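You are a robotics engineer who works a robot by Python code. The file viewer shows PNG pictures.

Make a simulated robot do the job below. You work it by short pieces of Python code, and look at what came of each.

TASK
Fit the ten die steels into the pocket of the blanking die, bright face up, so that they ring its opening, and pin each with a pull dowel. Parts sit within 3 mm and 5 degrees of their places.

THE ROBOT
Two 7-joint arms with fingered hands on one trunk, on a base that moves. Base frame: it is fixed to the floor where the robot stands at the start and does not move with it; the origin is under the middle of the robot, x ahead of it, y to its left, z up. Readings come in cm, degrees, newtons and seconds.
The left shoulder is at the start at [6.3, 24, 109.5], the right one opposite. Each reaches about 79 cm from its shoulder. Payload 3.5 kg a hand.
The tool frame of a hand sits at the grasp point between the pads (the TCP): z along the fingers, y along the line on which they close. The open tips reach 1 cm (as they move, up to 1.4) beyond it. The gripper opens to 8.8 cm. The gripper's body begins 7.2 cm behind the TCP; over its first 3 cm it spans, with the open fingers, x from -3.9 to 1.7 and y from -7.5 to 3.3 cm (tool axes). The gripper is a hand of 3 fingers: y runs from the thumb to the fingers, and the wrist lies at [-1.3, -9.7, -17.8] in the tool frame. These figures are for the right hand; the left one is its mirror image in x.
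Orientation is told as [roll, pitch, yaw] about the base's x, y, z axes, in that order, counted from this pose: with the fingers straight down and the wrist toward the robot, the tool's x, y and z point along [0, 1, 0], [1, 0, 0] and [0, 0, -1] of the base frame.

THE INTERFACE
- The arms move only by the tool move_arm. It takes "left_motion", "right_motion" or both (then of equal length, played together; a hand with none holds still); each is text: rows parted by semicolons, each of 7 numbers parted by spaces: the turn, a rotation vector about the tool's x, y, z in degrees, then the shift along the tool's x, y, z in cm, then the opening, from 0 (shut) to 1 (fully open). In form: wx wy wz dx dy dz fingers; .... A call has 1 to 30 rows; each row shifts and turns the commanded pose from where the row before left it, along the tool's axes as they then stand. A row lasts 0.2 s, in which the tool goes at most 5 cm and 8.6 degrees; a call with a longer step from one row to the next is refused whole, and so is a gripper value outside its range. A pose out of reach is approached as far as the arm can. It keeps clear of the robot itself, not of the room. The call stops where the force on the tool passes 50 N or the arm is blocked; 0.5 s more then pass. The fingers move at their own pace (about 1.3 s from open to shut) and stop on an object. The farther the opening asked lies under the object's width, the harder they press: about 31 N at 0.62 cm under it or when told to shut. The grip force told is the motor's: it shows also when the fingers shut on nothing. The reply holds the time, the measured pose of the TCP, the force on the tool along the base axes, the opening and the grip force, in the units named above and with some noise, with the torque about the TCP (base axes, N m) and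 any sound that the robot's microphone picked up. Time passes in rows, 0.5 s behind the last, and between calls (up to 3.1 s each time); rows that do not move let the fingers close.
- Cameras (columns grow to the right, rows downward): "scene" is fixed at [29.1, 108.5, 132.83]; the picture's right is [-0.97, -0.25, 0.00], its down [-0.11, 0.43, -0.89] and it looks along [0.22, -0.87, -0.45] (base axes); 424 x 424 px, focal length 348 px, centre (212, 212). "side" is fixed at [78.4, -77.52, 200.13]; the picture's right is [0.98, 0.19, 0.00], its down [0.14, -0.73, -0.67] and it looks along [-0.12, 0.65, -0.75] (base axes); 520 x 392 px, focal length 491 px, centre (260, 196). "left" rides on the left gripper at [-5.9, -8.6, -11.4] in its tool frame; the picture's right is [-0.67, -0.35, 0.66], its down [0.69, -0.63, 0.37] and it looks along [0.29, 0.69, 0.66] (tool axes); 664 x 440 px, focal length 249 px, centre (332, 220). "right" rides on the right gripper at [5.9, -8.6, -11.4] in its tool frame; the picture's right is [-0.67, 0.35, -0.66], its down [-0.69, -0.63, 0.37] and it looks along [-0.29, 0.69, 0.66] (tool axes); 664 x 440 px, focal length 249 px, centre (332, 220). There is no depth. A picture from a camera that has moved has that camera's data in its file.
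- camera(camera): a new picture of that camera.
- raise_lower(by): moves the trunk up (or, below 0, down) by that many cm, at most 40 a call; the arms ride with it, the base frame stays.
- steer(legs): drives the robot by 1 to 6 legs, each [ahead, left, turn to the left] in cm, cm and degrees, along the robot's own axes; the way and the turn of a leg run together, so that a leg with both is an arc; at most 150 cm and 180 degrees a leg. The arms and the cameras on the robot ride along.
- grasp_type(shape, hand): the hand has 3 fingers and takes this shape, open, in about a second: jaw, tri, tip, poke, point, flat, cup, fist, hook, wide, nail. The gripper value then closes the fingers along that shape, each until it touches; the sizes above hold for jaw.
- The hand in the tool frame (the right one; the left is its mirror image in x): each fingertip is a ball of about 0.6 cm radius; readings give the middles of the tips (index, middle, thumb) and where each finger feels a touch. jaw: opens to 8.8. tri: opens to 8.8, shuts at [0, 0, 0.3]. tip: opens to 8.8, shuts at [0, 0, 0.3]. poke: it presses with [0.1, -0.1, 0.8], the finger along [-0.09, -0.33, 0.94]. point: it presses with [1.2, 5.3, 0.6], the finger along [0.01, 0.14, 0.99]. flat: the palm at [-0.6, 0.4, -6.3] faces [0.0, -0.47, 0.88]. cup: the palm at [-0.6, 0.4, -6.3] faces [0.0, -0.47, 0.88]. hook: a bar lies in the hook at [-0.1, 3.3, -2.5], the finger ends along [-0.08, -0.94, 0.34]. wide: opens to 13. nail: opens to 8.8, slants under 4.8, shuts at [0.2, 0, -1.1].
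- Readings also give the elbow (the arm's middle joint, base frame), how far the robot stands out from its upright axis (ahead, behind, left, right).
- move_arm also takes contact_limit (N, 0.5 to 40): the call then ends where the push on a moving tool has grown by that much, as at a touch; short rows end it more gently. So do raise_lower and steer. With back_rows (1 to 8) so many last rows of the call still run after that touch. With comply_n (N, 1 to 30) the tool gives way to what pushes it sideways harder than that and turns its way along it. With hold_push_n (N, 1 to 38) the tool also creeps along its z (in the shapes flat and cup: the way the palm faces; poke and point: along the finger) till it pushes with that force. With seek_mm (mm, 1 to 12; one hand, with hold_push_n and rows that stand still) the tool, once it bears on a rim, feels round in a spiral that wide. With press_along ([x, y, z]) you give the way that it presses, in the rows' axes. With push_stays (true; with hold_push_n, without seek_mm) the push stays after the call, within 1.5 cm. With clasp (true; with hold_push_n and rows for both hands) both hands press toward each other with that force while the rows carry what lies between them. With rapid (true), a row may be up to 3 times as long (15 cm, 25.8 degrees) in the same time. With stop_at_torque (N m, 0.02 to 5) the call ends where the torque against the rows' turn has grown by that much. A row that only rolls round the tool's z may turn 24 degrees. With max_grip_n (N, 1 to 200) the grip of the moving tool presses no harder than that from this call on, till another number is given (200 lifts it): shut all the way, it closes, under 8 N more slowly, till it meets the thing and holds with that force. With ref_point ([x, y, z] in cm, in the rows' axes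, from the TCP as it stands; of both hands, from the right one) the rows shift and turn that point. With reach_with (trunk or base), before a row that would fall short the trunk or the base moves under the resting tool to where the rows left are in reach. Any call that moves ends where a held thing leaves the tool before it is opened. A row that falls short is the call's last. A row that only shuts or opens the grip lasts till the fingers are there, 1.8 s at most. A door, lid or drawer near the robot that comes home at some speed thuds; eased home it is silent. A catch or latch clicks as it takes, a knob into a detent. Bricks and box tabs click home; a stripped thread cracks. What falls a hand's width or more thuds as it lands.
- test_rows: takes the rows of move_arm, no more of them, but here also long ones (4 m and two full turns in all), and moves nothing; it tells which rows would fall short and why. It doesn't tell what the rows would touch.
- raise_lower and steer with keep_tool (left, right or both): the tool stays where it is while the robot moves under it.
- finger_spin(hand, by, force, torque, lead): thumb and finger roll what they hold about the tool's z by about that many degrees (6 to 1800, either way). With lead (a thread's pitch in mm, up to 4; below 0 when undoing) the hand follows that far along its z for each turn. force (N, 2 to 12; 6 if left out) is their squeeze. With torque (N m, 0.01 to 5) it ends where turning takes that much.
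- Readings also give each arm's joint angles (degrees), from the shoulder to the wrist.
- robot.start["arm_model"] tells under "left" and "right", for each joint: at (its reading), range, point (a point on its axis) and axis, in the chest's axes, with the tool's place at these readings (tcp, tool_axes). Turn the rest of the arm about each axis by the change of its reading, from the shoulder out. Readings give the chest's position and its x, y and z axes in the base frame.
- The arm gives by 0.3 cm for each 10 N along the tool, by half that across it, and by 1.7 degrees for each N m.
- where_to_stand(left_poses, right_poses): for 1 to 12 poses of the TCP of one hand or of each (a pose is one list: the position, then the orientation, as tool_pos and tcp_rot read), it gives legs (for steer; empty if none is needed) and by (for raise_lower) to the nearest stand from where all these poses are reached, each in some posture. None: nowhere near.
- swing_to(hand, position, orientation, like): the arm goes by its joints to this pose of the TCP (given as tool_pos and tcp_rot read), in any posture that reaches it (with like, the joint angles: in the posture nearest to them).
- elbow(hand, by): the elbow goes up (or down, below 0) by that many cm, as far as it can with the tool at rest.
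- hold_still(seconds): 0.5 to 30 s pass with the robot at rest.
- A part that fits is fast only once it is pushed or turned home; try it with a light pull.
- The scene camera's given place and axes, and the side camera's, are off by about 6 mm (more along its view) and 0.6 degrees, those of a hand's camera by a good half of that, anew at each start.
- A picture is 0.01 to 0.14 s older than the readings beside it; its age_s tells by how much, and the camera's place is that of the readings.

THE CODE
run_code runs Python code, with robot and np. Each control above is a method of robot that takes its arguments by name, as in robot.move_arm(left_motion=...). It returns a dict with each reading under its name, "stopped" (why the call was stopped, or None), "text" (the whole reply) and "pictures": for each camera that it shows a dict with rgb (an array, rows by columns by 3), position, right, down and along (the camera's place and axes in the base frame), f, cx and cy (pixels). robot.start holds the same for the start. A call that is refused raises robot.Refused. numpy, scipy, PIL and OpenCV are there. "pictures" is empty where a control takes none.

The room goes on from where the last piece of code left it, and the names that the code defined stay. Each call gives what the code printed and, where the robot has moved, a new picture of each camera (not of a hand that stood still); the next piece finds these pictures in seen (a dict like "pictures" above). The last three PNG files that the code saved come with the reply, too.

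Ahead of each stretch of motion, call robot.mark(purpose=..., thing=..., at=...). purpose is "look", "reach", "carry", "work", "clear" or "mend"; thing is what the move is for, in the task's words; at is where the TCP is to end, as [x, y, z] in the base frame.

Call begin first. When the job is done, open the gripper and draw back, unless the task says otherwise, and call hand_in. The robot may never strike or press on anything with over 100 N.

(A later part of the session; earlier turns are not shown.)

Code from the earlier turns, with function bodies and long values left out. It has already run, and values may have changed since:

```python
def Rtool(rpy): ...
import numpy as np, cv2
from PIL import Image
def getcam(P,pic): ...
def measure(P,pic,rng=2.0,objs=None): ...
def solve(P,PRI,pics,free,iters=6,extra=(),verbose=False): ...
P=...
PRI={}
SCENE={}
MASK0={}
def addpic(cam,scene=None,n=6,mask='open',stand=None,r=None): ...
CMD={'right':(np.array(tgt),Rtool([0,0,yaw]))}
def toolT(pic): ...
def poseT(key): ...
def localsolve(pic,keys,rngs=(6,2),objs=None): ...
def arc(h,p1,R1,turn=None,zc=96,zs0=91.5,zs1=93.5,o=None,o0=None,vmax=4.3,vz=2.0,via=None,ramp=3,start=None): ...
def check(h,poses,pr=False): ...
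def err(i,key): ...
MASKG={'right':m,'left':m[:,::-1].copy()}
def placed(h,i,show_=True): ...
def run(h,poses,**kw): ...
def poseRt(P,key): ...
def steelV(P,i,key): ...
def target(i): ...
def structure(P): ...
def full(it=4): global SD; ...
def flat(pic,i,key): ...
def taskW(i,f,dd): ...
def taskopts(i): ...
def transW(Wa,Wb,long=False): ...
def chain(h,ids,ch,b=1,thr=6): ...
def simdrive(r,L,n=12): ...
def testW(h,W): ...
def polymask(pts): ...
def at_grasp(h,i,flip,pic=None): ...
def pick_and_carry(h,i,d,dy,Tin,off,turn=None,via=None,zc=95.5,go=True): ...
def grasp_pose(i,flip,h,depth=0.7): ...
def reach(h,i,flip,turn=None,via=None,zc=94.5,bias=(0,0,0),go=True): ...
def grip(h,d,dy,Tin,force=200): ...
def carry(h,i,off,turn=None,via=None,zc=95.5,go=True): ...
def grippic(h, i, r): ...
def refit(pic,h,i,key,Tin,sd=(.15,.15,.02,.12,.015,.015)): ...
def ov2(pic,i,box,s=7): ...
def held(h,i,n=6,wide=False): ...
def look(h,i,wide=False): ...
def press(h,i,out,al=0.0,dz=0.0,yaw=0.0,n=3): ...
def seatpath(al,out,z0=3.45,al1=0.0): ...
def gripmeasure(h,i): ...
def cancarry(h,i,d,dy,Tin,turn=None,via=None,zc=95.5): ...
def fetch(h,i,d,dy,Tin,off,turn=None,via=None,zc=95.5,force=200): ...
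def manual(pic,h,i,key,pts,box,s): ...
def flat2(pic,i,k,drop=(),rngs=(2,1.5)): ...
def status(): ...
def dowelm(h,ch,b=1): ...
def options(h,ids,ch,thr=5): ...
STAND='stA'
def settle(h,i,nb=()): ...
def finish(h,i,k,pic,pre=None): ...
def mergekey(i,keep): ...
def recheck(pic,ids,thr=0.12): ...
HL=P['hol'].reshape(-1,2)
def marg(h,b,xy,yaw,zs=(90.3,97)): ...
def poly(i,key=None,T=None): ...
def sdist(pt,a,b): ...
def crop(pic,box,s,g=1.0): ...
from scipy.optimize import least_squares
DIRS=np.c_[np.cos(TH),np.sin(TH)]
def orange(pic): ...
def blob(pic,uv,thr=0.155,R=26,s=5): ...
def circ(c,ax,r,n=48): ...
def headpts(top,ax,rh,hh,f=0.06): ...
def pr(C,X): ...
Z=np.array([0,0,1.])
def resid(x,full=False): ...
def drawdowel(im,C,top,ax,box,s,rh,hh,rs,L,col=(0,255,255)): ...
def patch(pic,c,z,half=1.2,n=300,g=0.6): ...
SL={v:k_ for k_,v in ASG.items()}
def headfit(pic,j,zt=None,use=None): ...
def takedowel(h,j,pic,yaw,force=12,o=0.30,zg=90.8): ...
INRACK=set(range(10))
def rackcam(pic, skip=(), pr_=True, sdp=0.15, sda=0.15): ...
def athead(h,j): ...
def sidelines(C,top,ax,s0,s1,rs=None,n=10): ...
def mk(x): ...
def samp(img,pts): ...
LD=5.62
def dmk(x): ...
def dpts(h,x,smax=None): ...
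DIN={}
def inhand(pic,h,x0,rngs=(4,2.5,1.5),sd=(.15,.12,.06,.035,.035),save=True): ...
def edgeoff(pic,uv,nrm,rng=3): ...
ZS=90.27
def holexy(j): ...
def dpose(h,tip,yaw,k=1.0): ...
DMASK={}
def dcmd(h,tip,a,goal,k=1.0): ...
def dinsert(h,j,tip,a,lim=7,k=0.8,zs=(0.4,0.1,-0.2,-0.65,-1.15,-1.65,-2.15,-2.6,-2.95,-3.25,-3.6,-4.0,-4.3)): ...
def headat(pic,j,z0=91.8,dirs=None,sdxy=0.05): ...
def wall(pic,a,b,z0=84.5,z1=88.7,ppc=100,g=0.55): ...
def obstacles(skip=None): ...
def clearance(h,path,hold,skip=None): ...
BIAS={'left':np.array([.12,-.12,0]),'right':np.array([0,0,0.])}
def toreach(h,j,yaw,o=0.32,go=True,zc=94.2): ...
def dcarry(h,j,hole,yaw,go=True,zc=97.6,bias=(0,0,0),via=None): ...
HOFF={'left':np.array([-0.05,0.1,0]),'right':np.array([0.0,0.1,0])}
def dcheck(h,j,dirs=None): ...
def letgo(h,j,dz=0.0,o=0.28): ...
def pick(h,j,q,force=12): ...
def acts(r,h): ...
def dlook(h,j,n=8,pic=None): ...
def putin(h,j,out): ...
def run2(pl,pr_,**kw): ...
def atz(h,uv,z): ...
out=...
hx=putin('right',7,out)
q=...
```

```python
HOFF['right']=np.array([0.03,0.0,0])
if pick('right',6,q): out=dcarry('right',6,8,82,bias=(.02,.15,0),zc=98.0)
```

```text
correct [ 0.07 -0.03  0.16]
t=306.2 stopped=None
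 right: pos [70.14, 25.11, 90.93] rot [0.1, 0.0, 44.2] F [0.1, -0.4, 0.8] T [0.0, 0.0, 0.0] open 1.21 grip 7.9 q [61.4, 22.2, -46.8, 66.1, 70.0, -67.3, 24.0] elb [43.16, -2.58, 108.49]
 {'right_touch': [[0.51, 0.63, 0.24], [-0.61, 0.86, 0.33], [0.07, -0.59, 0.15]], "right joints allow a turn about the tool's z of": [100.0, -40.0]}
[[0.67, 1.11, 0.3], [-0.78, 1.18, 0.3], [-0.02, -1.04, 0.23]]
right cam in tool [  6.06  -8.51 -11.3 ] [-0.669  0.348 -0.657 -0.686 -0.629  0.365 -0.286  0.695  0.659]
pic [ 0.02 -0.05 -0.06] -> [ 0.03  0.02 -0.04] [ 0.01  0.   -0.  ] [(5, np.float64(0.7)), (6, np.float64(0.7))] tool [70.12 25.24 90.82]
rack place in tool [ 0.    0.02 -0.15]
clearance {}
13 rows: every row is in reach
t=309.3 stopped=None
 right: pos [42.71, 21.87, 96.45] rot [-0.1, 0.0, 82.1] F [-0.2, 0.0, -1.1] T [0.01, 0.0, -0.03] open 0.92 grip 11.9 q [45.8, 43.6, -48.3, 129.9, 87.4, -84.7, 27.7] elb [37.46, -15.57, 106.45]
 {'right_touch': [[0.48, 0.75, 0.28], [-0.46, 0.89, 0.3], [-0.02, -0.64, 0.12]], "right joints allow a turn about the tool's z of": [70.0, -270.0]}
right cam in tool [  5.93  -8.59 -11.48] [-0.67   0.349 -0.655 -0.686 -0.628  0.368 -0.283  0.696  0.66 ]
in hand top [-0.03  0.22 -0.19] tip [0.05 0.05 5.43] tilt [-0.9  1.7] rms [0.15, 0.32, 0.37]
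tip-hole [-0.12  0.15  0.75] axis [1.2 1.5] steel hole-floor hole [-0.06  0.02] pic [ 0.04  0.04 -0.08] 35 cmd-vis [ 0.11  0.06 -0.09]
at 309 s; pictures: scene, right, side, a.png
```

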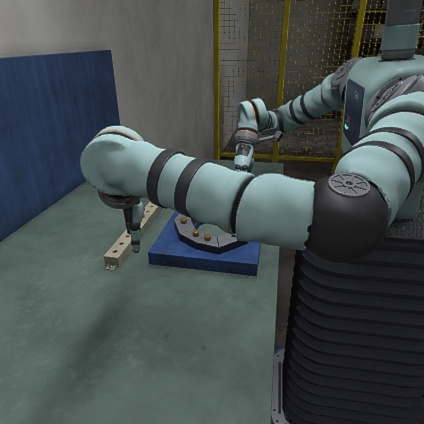

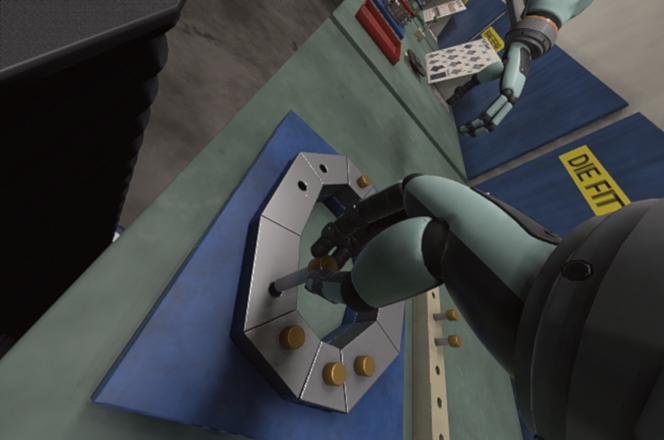

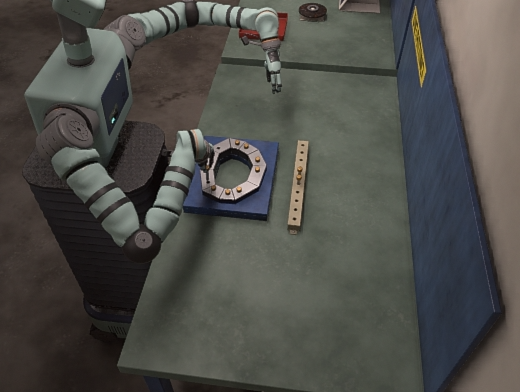

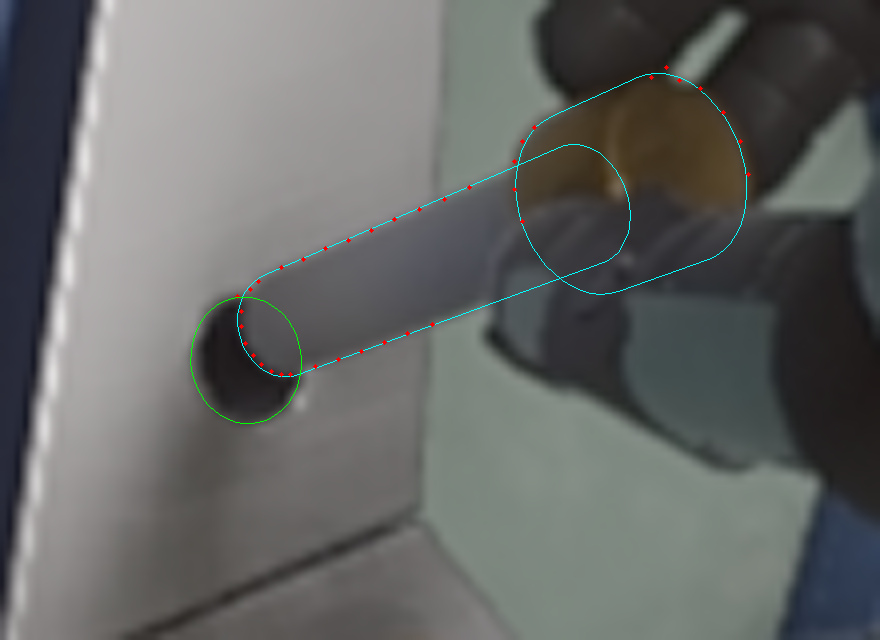

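```python
def putin(h,j,out):
    pic,tip,a=out; top,ax=dmk(DIN[h]); zf=-((top-ax*LD)[2]-1.25)
    r=dinsert(h,j,tip,a,lim=8,zs=(0.35,0.05,-0.3,-0.75,-1.25,-1.75,-2.25,-2.7,-3.05,-3.4,-3.75,(zf-3.75)/2-.05,zf)); depth=ZS-(tip[2]+r[h+'_tool_pos'][2]-pic['tool'][0][2]); print('depth',round(depth,2))
    if depth<3.8: print('NOT IN'); return None
    return letgo(h,j)
hx=putin('right',8,out)
if hx is not None and hx[2]-ZS<1.42:
    HOFF['right']=np.array([0.03,0.07,0]); BIAS['right']=np.array([0.04,0.02,0.08]); res=toreach('right',5,42)
    if res: pic,q,q0=res
```

```text
t=312.2 stopped=None
 right: pos [42.66, 21.61, 91.7] rot [-0.9, -1.4, 82.0] F [-1.3, 1.2, 1.2] T [-0.03, -0.01, 0.01] open 0.93 grip 11.8 q [37.8, 42.4, -49.7, 126.7, 78.9, -78.6, 18.7] elb [34.44, -15.84, 103.59]
 {'right_touch': [[0.45, 0.82, 0.25], [-0.49, 0.74, 0.47], [-0.04, -0.64, 0.26]], "right joints allow a turn about the tool's z of": [100.0, -260.0]}
depth 4.0
t=313.4 stopped=None
 right: pos [42.87, 21.48, 91.57] rot [-1.0, -1.4, 82.0] F [0.1, 0.0, 0.3] T [0.03, -0.02, -0.01] open 2.3 grip 0.1 q [37.8, 42.5, -49.7, 126.6, 78.9, -78.6, 18.6] elb [34.48, -15.8, 103.26]
 {'left_mean force': [0.02, -0.12, -0.12], 'right_mean force': [-0.96, 0.7, 0.34], "right joints allow a turn about the tool's z of": [100.0, -260.0]}
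right cam in tool [  5.86  -8.53 -11.31] [-0.67   0.351 -0.655 -0.687 -0.628  0.366 -0.283  0.694  0.662]
tool [42.84 21.53 91.46] cmd [42.88 21.69 91.44]
dowel 8 head top above steel 1.25 xy [ 0.04 -0.04] res 1.1
clearance {'p5': np.float64(0.88), 'p6': np.float64(0.66), 'h8': np.float64(0.5)}
13 rows: every row is in reach
t=316.4 stopped=None
 right: pos [69.79, 28.71, 90.98] rot [0.2, 0.1, 42.0] F [-0.4, -0.8, 0.4] T [0.03, 0.0, 0.01] open 2.75 grip 0.1 q [63.1, 16.6, -45.9, 62.4, 65.5, -68.6, 28.6] elb [43.02, 0.5, 108.52]
 {"right joints allow a turn about the tool's z of": [80.0, -40.0]}
right cam in tool [  5.87  -8.35 -11.44] [-0.67   0.349 -0.656 -0.686 -0.629  0.366 -0.285  0.694  0.661]
pic [-0.05 -0.1  -0.03] -> [-0.02 -0.02 -0.1 ] [-0.  0.  0.] [(5, np.float64(0.4))] tool [69.96 28.77 90.92]
head 6 [0.   0.05] res 0.5
head top in tool [ 0.1   0.06 -0.05] by rack [ 0.07  0.03 -0.05]
cmd-vis [-0.01  0.02  0.06]
at 316 s; pictures: scene, right, side, a.png
```

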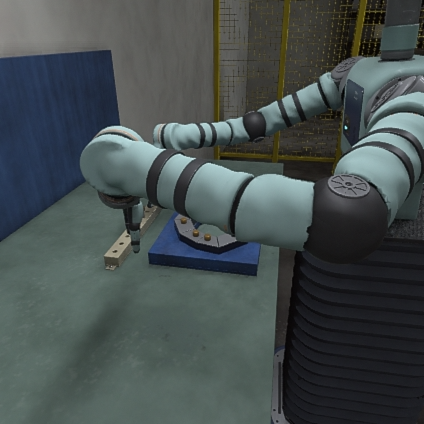

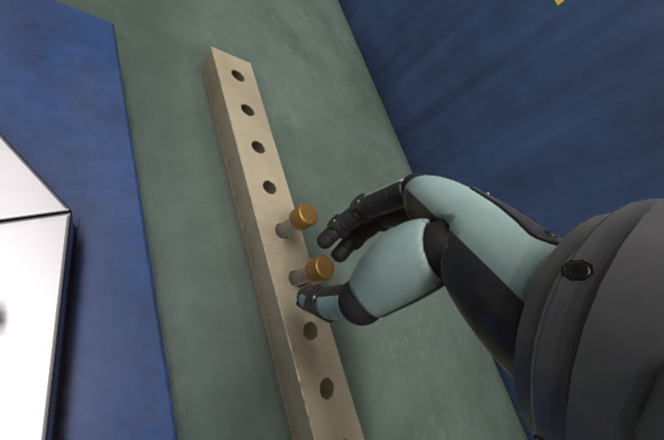

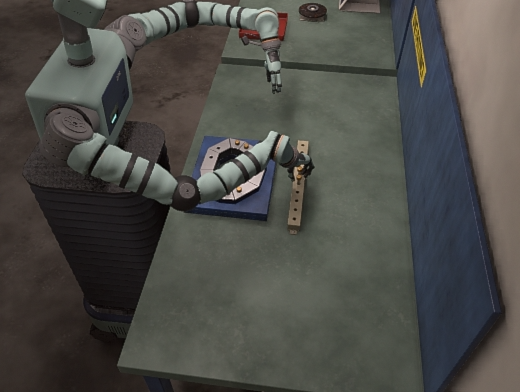

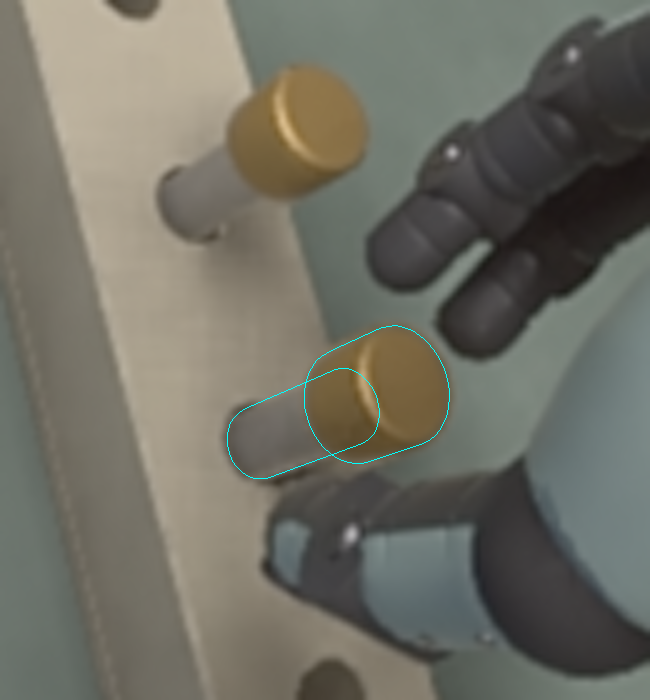

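```python
if pick('right',5,q): out=dcarry('right',5,9,90,bias=(.06,.08,0),zc=98.0)
```

```text
correct [0. 0. 0.]
t=318.1 stopped=None
 right: pos [69.82, 28.69, 91.01] rot [0.2, 0.0, 42.0] F [-0.8, 0.4, 0.2] T [-0.01, 0.0, 0.01] open 0.84 grip 11.6 q [63.2, 16.6, -45.9, 62.3, 65.5, -68.5, 28.5] elb [43.02, 0.5, 108.52]
 {'left_mean force': [0.15, -0.12, 0.3], 'right_mean force': [0.04, 0.07, 0.1], 'right_touch': [[0.45, 0.6, 0.33], [-0.58, 0.72, 0.27], [0.12, -0.72, 0.14]], "right joints allow a turn about the tool's z of": [80.0, -40.0]}
[[0.85, 0.87, 0.34], [-0.78, 1.03, 0.28], [0.05, -1.03, 0.21]]
right cam in tool [  5.87  -8.33 -11.44] [-0.67   0.349 -0.655 -0.685 -0.63   0.365 -0.285  0.694  0.662]
pic [-0.04 -0.09 -0.06] -> [-0.01 -0.01 -0.09] [-0.  0.  0.] [(5, np.float64(0.4))] tool [69.99 28.76 90.95]
rack place in tool [ 0.1   0.02 -0.02]
clearance {}
13 rows: every row is in reach
t=321.0 stopped=None
 right: pos [41.08, 32.71, 96.48] rot [0.1, -0.3, 89.9] F [-0.6, 1.5, -0.1] T [-0.01, -0.01, 0.0] open 0.81 grip 11.8 q [54.3, 23.5, -54.6, 117.0, 84.8, -89.3, 29.0] elb [40.92, -4.41, 105.29]
 {'right_touch': [[0.47, 0.59, 0.3], [-0.58, 0.63, 0.27], [0.08, -0.67, 0.23]], "right joints allow a turn about the tool's z of": [70.0, -260.0]}
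right cam in tool [  5.93  -8.39 -11.46] [-0.668  0.349 -0.657 -0.687 -0.629  0.364 -0.286  0.694  0.66 ]
in hand top [-0.09  0.02 -0.03] tip [ 0.02 -0.01  5.59] tilt [-1.1  0.3] rms [0.2, 0.24, 0.49]
tip-hole [ 0.18 -0.04  0.74] axis [1.1 0.2] steel hole-floor hole [-0.04  0.1 ] pic [-0.04 -0.12  0.04] 20 cmd-vis [-0.03  0.06 -0.14]
at 321 s; pictures: scene, right, side, a.png
```

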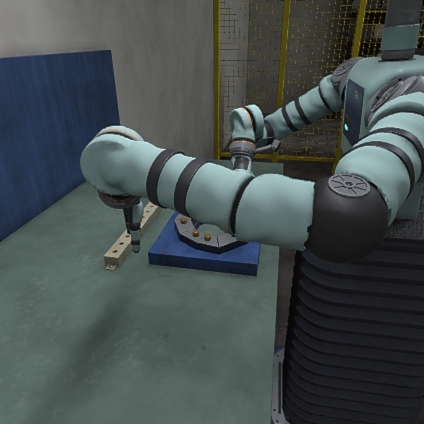

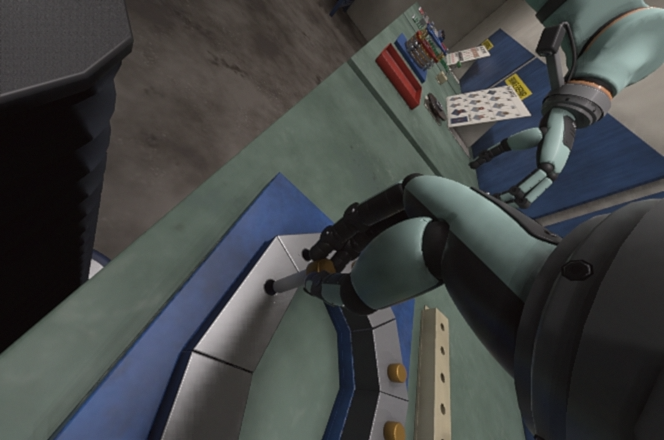

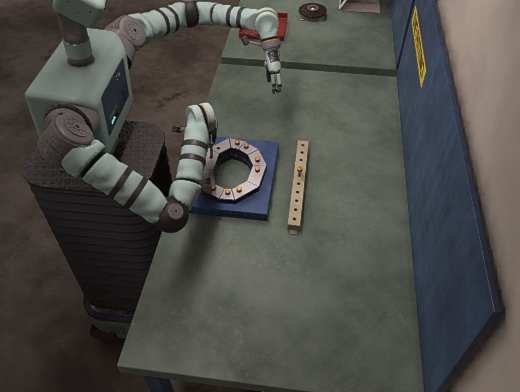

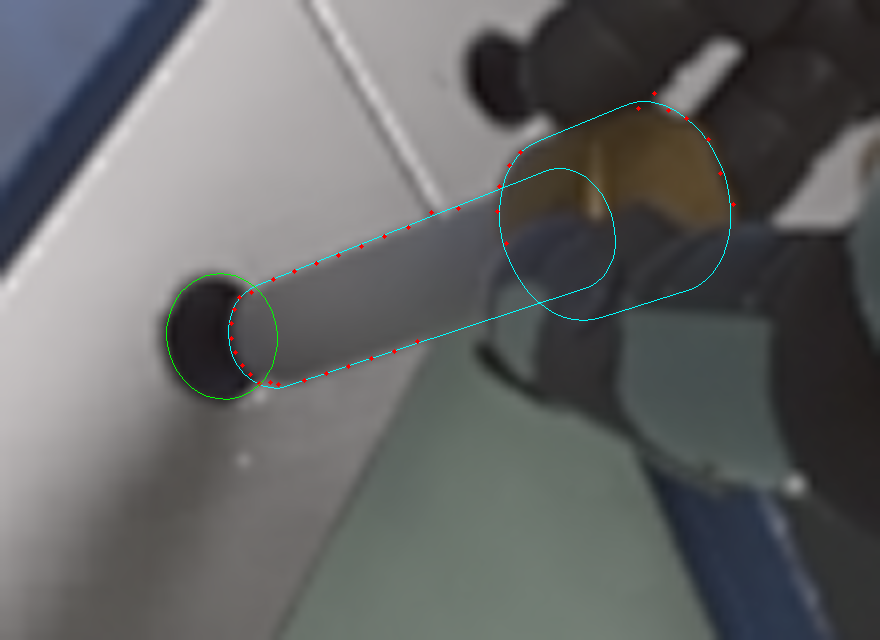

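```python
hx=putin('right',9,out)
if hx is not None and hx[2]-ZS<1.42:
    BIAS['right']=np.array([0.0,0.04,0.05]); res=toreach('right',4,38)
    if res: pic,q,q0=res
```

```text
t=323.9 stopped=None
 right: pos [40.73, 32.7, 91.65] rot [-0.6, -0.4, 90.0] F [0.5, 0.1, 2.8] T [0.05, -0.04, 0.0] open 0.8 grip 12.6 q [47.8, 22.9, -57.7, 114.5, 76.7, -84.0, 22.4] elb [38.43, -5.15, 102.33]
 {'right_touch': [[0.39, 0.64, 0.29], [-0.52, 0.73, 0.48], [-0.06, -0.73, 0.19]], "right joints allow a turn about the tool's z of": [80.0, -260.0]}
depth 4.09
t=325.3 stopped=None
 right: pos [40.74, 32.73, 91.59] rot [-0.7, -0.3, 90.0] F [0.9, -0.7, -0.1] T [0.01, 0.0, 0.0] open 2.39 grip 0.0 q [47.8, 22.8, -57.8, 114.4, 76.6, -84.0, 22.4] elb [38.43, -5.15, 102.33]
 {'left_mean force': [-0.06, -0.09, 0.05], 'right_mean force': [0.0, 0.14, 0.79], "right joints allow a turn about the tool's z of": [80.0, -260.0]}
right cam in tool [  5.82  -8.71 -11.23] [-0.67   0.348 -0.656 -0.685 -0.63   0.366 -0.286  0.695  0.66 ]
tool [40.73 32.57 91.45] cmd [40.77 32.77 91.38]
dowel 9 head top above steel 1.23 xy [ 0.01 -0.02] res 1.4
clearance {'p5': np.float64(0.67), 'h9': np.float64(0.42)}
13 rows: every row is in reach
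t=328.3 stopped=None
 right: pos [69.53, 32.3, 90.97] rot [0.3, 0.0, 38.0] F [0.4, -0.7, -0.3] T [-0.01, 0.0, 0.01] open 2.69 grip 0.0 q [64.9, 10.3, -45.4, 57.3, 59.0, -68.7, 34.8] elb [43.04, 3.9, 108.41]
 {"right joints allow a turn about the tool's z of": [70.0, -40.0]}
right cam in tool [  5.93  -8.56 -11.27] [-0.668  0.349 -0.658 -0.687 -0.63   0.364 -0.287  0.694  0.66 ]
Traceback (most recent call last):
  File "code129", line 6, in toreach
    robot.mark(purpose='reach',thing='pull dowel',at=pg.tolist()); r=run(h,path); out=athead(h,j); print('cmd-vis',np.round(CMD[h][0]-toolT(out[0])[:3,3],2)); return out
                                                                                      ~~~~~~^^^^^
  File "code112", line 7, in athead
    pic=addpic(h,stand=STAND,mask=MASKG[h],n=8); localsolve(pic,[],(6,2)); rackcam(pic,skip=(j,)); xy=headfit(pic,j); Tt=toolT(pic)
                                                                           ~~~~~~~^^^^^^^^^^^^^^^
  File "code110", line 18, in rackcam
    s_=least_squares(f_,x0,loss='soft_l1',x_scale=[.1]*3+[.002]*3); o=f_(s_.x,True)
  File "code110", line 17, in f_
    return np.r_[np.concatenate(o)/0.4/2.5,x[:3]/sdp,np.degrees(x[3:])/sda]
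                 ~~~~~~~~~~~~~~^^^
ValueError: need at least one array to concatenate
at 328 s; pictures: scene, right, side, a.png
```

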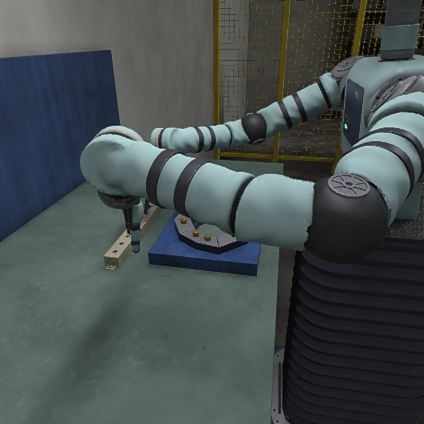

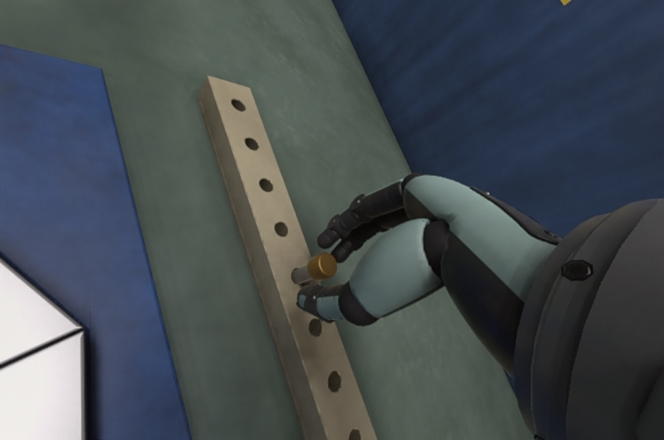

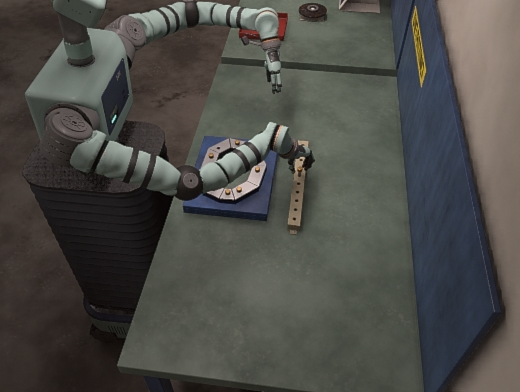

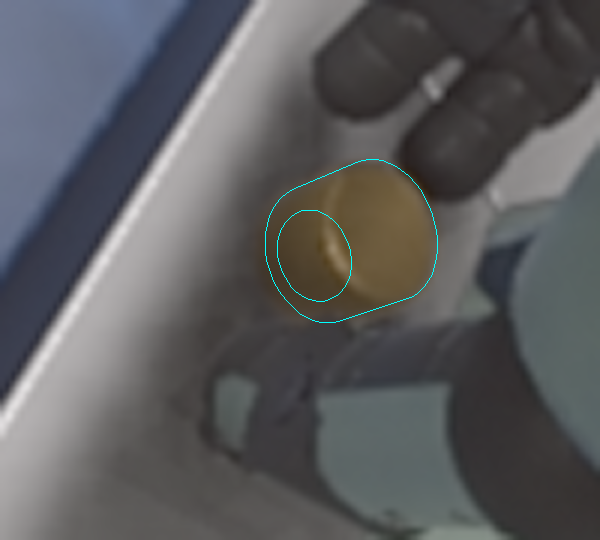

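```python
_rackcam=rackcam
def rackcam(pic,skip=(),**kw):
    if INRACK-set(skip): return _rackcam(pic,skip,**kw)
    return _rackcam(pic,(),**kw) if not (pic['mask'] is DMASK[pic['cam']]) else None
pic,q,q0=athead('right',4); print(np.round(CMD['right'][0]-toolT(pic)[:3,3],2))
```

```text
right cam in tool [  5.93  -8.56 -11.27] [-0.668  0.349 -0.658 -0.687 -0.63   0.364 -0.287  0.694  0.66 ]
pic [ 0.02  0.01 -0.03] -> [ 0.07 -0.01 -0.13] [-0.  0. -0.] [(5, np.float64(1.6))] tool [69.61 32.23 90.72]
head 5 [-0.01 -0.  ] res 1.7
head top in tool [ 0.09  0.22 -0.24] by rack [ 0.09  0.23 -0.24]
[0.09 0.18 0.23]
at 328 s; pictures: a.png
```

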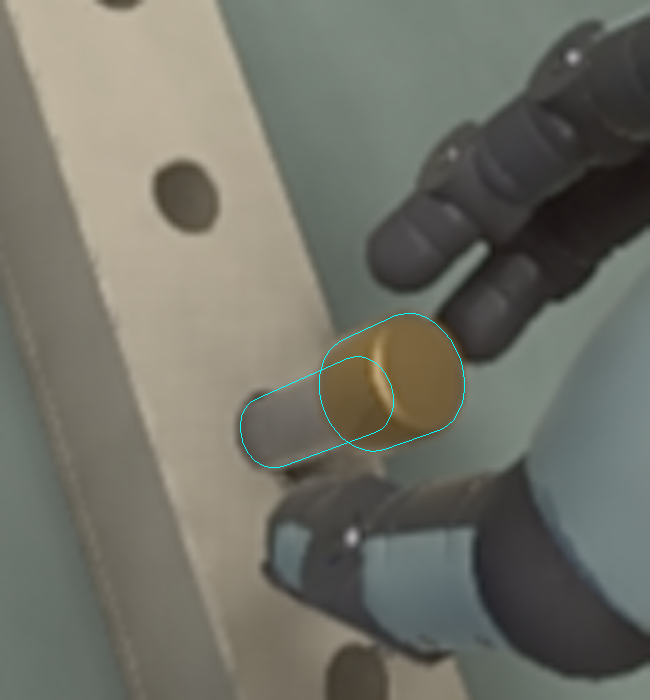

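```python
q=np.array([0.05,0.28,-0.15])
if pick('right',4,q): out=dcarry('right',4,10,80,bias=(.02,.08,0),zc=98.0)
```

```text
correct [ 0.02  0.21 -0.06]
t=330.0 stopped=None
 right: pos [69.75, 32.29, 90.95] rot [0.2, 0.0, 38.0] F [1.1, 0.4, -0.1] T [-0.01, -0.03, 0.0] open 0.81 grip 11.9 q [65.4, 10.0, -45.3, 56.4, 59.2, -68.4, 34.4] elb [42.84, 4.38, 108.9]
 {'right_touch': [[0.54, 0.58, 0.42], [-0.37, 0.57, 0.62], [0.06, -0.75, 0.2]], "right joints allow a turn about the tool's z of": [70.0, -40.0]}
[[0.74, 0.89, 0.35], [-0.65, 0.93, 0.32], [0.0, -1.2, 0.28]]
right cam in tool [  6.09  -8.57 -11.49] [-0.669  0.349 -0.656 -0.686 -0.63   0.364 -0.286  0.693  0.661]
rack place in tool [ 0.06  0.07 -0.02]
clearance {'h3': np.float64(0.87)}
13 rows: every row is in reach
t=333.0 stopped=None
 right: pos [42.26, 37.1, 96.7] rot [0.2, 0.2, 80.0] F [0.2, 0.0, 0.2] T [0.01, 0.03, -0.02] open 0.81 grip 12.4 q [56.3, 15.2, -55.7, 110.4, 76.6, -92.2, 40.6] elb [41.05, 0.11, 104.92]
 {'right_touch': [[0.52, 0.65, 0.39], [-0.55, 0.62, 0.37], [0.02, -0.72, 0.16]], "right joints allow a turn about the tool's z of": [70.0, -130.0]}
right cam in tool [  5.96  -8.46 -11.21] [-0.67   0.347 -0.656 -0.686 -0.629  0.367 -0.285  0.696  0.659]
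in hand top [ 0.08 -0.01 -0.06] tip [ 0.05 -0.11  5.56] tilt [0.3 1. ] rms [0.16, 0.17, 0.41]
tip-hole [-0.02 -0.34  0.76] axis [0.1 1.2] steel hole-floor hole [-0.07  0.02] pic [-0.05 -0.08  0.06] 20 cmd-vis [-0.03  0.23 -0.15]
at 333 s; pictures: scene, right, side, a.png
```

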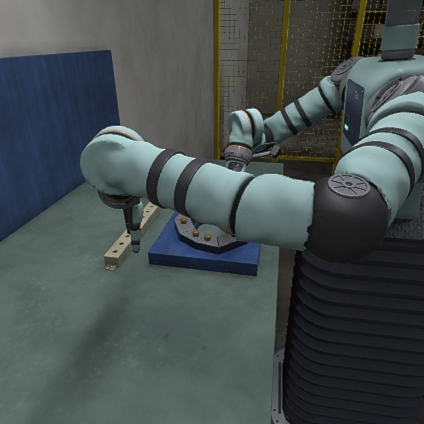

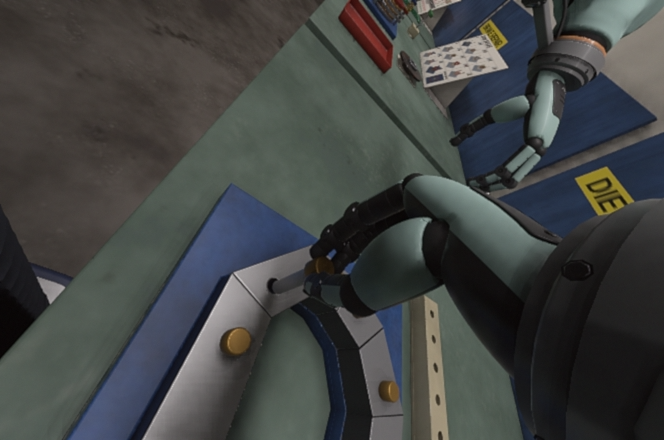

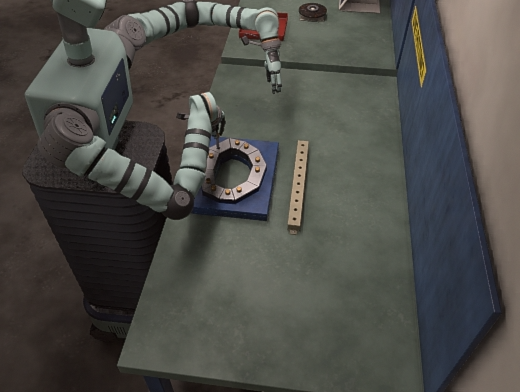

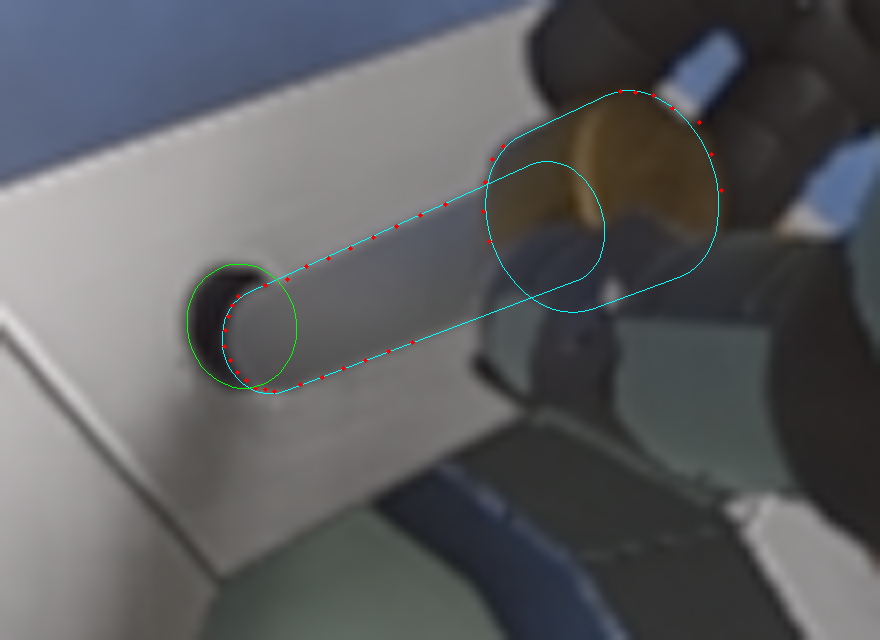

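```python
hx=putin('right',10,out)
if hx is not None and hx[2]-ZS<1.42:
    pe=np.array([53,9,102.]); path=arc('right',pe,Rtool([0,0,62]),zc=102,zs0=93.4,zs1=90,o=0.9,o0=0.28,vz=1.8)
    path=[(p_,R_,0.28 if p_[2]<95 else 0.9) for p_,R_,o_ in path]
    if check('right',path) and clearance('right',path,False)>0.15:
        robot.mark(purpose='clear',thing='pull dowel',at=pe.tolist()); r=run('right',path)
```

```text
t=336.0 stopped=None
 right: pos [42.14, 37.31, 91.54] rot [0.1, -0.9, 79.9] F [-0.3, -1.8, 1.1] T [0.01, 0.01, -0.01] open 0.82 grip 12.2 q [49.4, 14.0, -58.0, 106.5, 68.2, -85.2, 32.8] elb [38.42, -0.51, 101.52]
 {'right_touch': [[0.49, 0.63, 0.26], [-0.54, 0.56, 0.41], [0.01, -0.86, 0.25]], "right joints allow a turn about the tool's z of": [70.0, -260.0]}
depth 4.4
t=337.3 stopped=None
 right: pos [42.32, 37.54, 91.49] rot [0.1, -0.9, 79.9] F [0.8, -0.1, 0.6] T [0.0, 0.0, -0.01] open 2.48 grip 0.0 q [49.3, 14.0, -58.0, 106.5, 68.2, -85.0, 32.7] elb [38.42, -0.51, 101.52]
 {'left_mean force': [-0.16, 0.07, 0.14], 'right_mean force': [-0.01, -0.55, 0.44], "right joints allow a turn about the tool's z of": [70.0, -260.0]}
right cam in tool [  5.9   -8.53 -11.27] [-0.671  0.348 -0.655 -0.685 -0.63   0.367 -0.284  0.694  0.661]
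tool [42.26 37.57 91.39] cmd [42.21 37.61 91.37]
dowel 10 head top above steel 1.32 xy [-0.02  0.02] res 0.8
11 rows: every row is in reach
clearance {'h10': np.float64(0.21)}
t=340.5 stopped=None
 right: pos [53.04, 9.05, 102.02] rot [0.1, 0.0, 62.2] F [0.4, -0.3, -1.1] T [-0.02, 0.01, -0.01] open 8.06 grip 0.0 q [39.5, 59.1, -26.1, 121.6, 101.7, -86.9, 23.4] elb [33.35, -22.35, 110.85]
 {"right joints allow a turn about the tool's z of": [90.0, -90.0]}
at 340 s; pictures: scene, right, side, a.png
```

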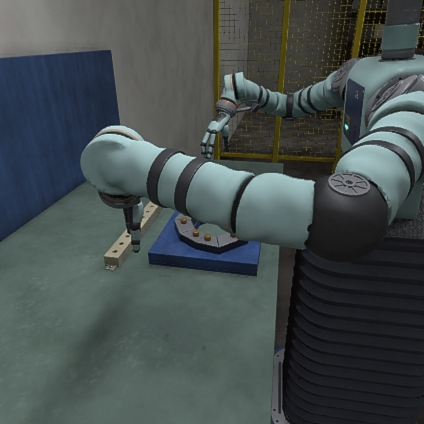

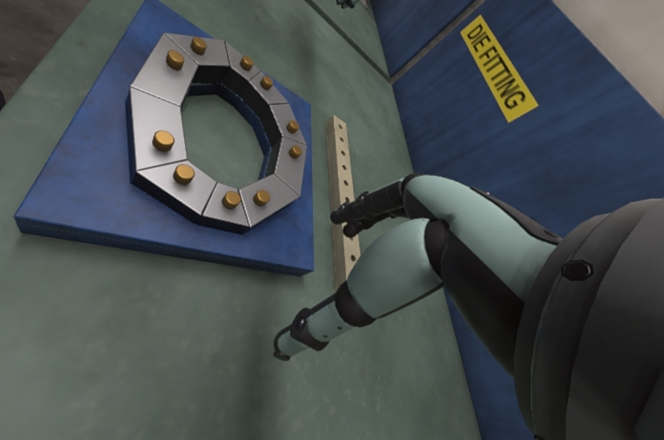

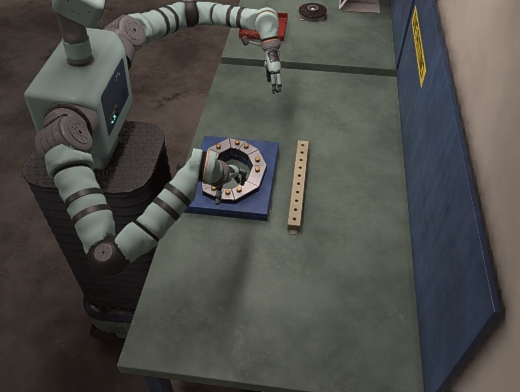

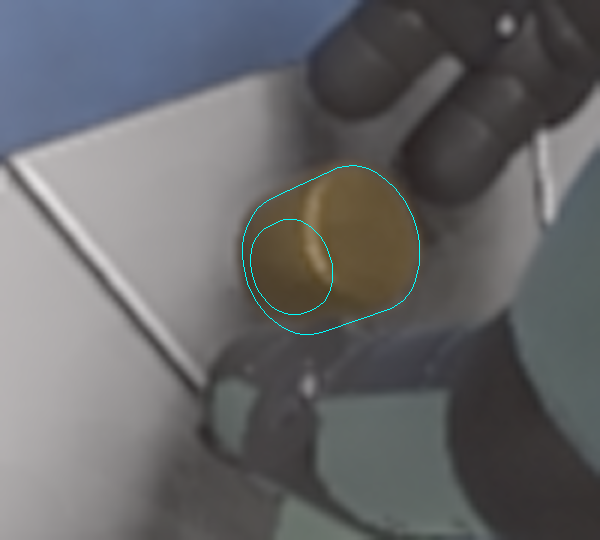

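```python
sc={i:f'E{i}' for i in SCENE}
for i in SCENE: P[sc[i]]=P[SCENE[i]].copy(); PRI[sc[i]]=(P[sc[i]].copy(),np.array([.3,.3,.05]+[.1,.02,.02])[:len(P[sc[i]])])
fp=[]
for h in ('right','left'):
    pic=addpic(h,scene=sc,stand=STAND,mask=(MASK0[h]|MASKG[h]),n=12); C=getcam(P,pic); m_=pic['mask'].astype(np.uint8).copy()
    for j in range(1,11): cv2.fillConvexPoly(m_,cv2.convexHull(pr(C,headpts(np.r_[HL[j-1],ZS+1.45],Z,1.0,1.6)).astype(np.int32)),1)
    pic['mask']=m_>0; localsolve(pic,[],(4,2)); fp.append(pic)
for rng in (2,1.5):
    for pic in fp: measure(P,pic,rng)
    solve(P,PRI,fp,['pic_'+p_['id'] for p_ in fp]+list(sc.values()),iters=4)
for j in range(1,11):
    i=SL[j]; E=np.linalg.inv(target(i))@poseT(sc[i]); obs=[]
    for pic in fp:
        C=getcam(P,pic); uv=pr(C,np.r_[HL[j-1],ZS+.6])[0]
        if 12<uv[0]<650 and 12<uv[1]<428:
            b_=blob(pic,uv,R=18)
            if b_ is not None: obs.append((C,b_))
    f_=lambda x:np.r_[np.concatenate([(pr(C,headpts(x,Z,0.72,1.14))@DIRS.T).max(0)-b_ for C,b_ in obs])/1.5,(x[:2]-HL[j-1])/.07]
    x=least_squares(f_,np.r_[HL[j-1],91.5],loss='soft_l1').x
    print('slot',j,'steel along,out',np.round(E[:2,3],2),'yaw',round(np.degrees(np.arctan2(E[1,0],E[0,0])),1),'edges',sum(m[1]==i for p_ in fp for m in p_['M']),'| dowel xy',np.round(x[:2]-HL[j-1],2),'head top over steel',round(x[2]-ZS,2),'views',len(obs))
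Image.fromarray(crop(fp[0],(110,20,330,250),4,0.7)).save('a.png'); Image.fromarray(crop(fp[1],(355,0,590,150),5,0.7)).save('b.png')
```

```text
right cam in tool [  5.82  -8.63 -11.21] [-0.669  0.349 -0.656 -0.687 -0.629  0.364 -0.286  0.694  0.661]
left cam in tool [ -5.87  -8.51 -11.44] [-0.667 -0.351  0.657  0.688 -0.628  0.363  0.286  0.694  0.661]
slot 1 steel along,out [0.04 0.08] yaw 0.3 edges 7 | dowel xy [0.06 0.03] head top over steel 1.23 views 2
slot 2 steel along,out [0.06 0.03] yaw 0.2 edges 5 | dowel xy [0.01 0.01] head top over steel 1.22 views 2
slot 3 steel along,out [0.1  0.03] yaw 0.1 edges 5 | dowel xy [ 0.03 -0.03] head top over steel 1.24 views 2
slot 4 steel along,out [0.05 0.08] yaw -0.3 edges 6 | dowel xy [ 0.04 -0.01] head top over steel 1.25 views 2
slot 5 steel along,out [0.01 0.09] yaw 0.4 edges 5 | dowel xy [ 0.03 -0.05] head top over steel 1.26 views 2
slot 6 steel along,out [0.03 0.01] yaw 1.0 edges 4 | dowel xy [-0.03  0.02] head top over steel 1.33 views 1
slot 7 steel along,out [0.03 0.06] yaw -0.5 edges 3 | dowel xy [0.02 0.02] head top over steel 1.25 views 1
slot 8 steel along,out [ 0.04 -0.02] yaw 0.3 edges 3 | dowel xy [0.04 0.02] head top over steel 1.21 views 1
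slot 9 steel along,out [0.1  0.02] yaw 0.2 edges 4 | dowel xy [-0.    0.01] head top over steel 1.24 views 1
slot 10 steel along,out [-0.03  0.05] yaw -0.1 edges 4 | dowel xy [0.01 0.04] head top over steel 1.21 views 2
at 340 s; pictures: a.png, b.png
```

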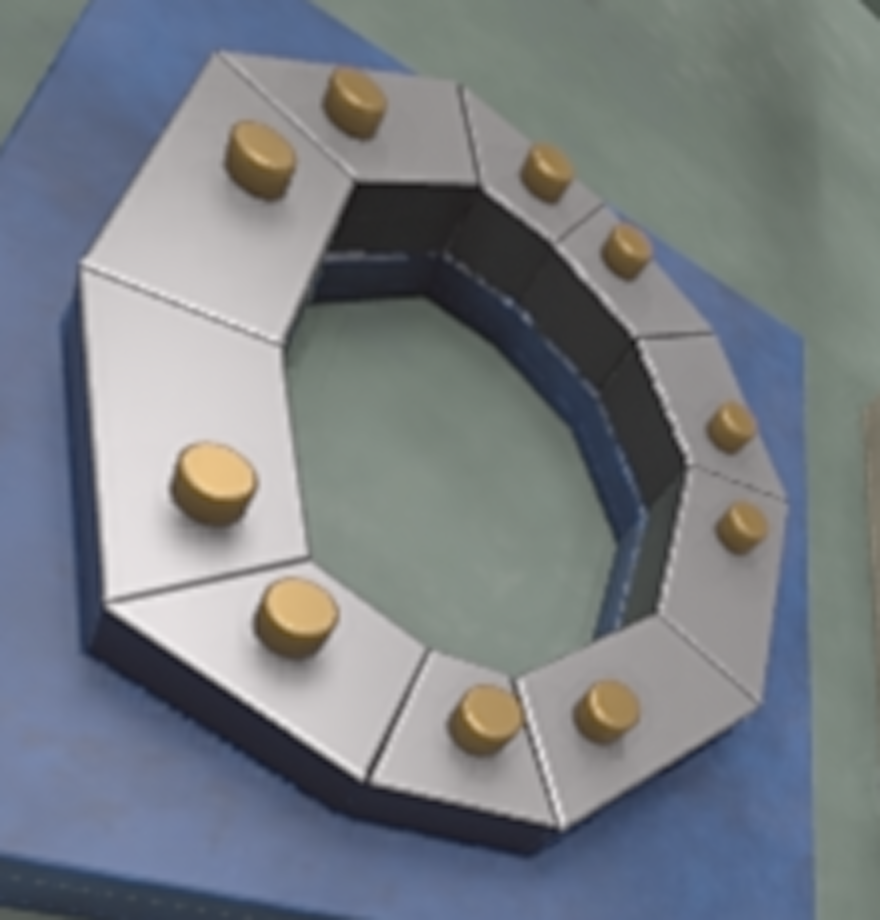

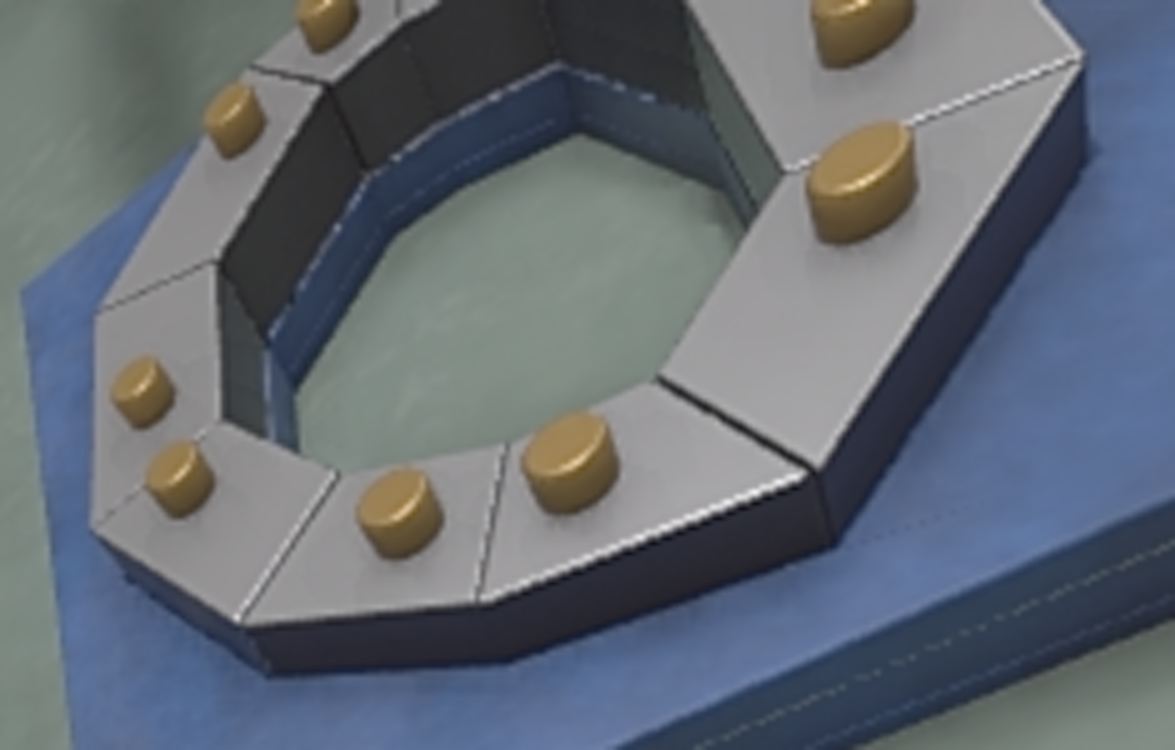

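Request:
hand_in()

```text
Handed in.
```

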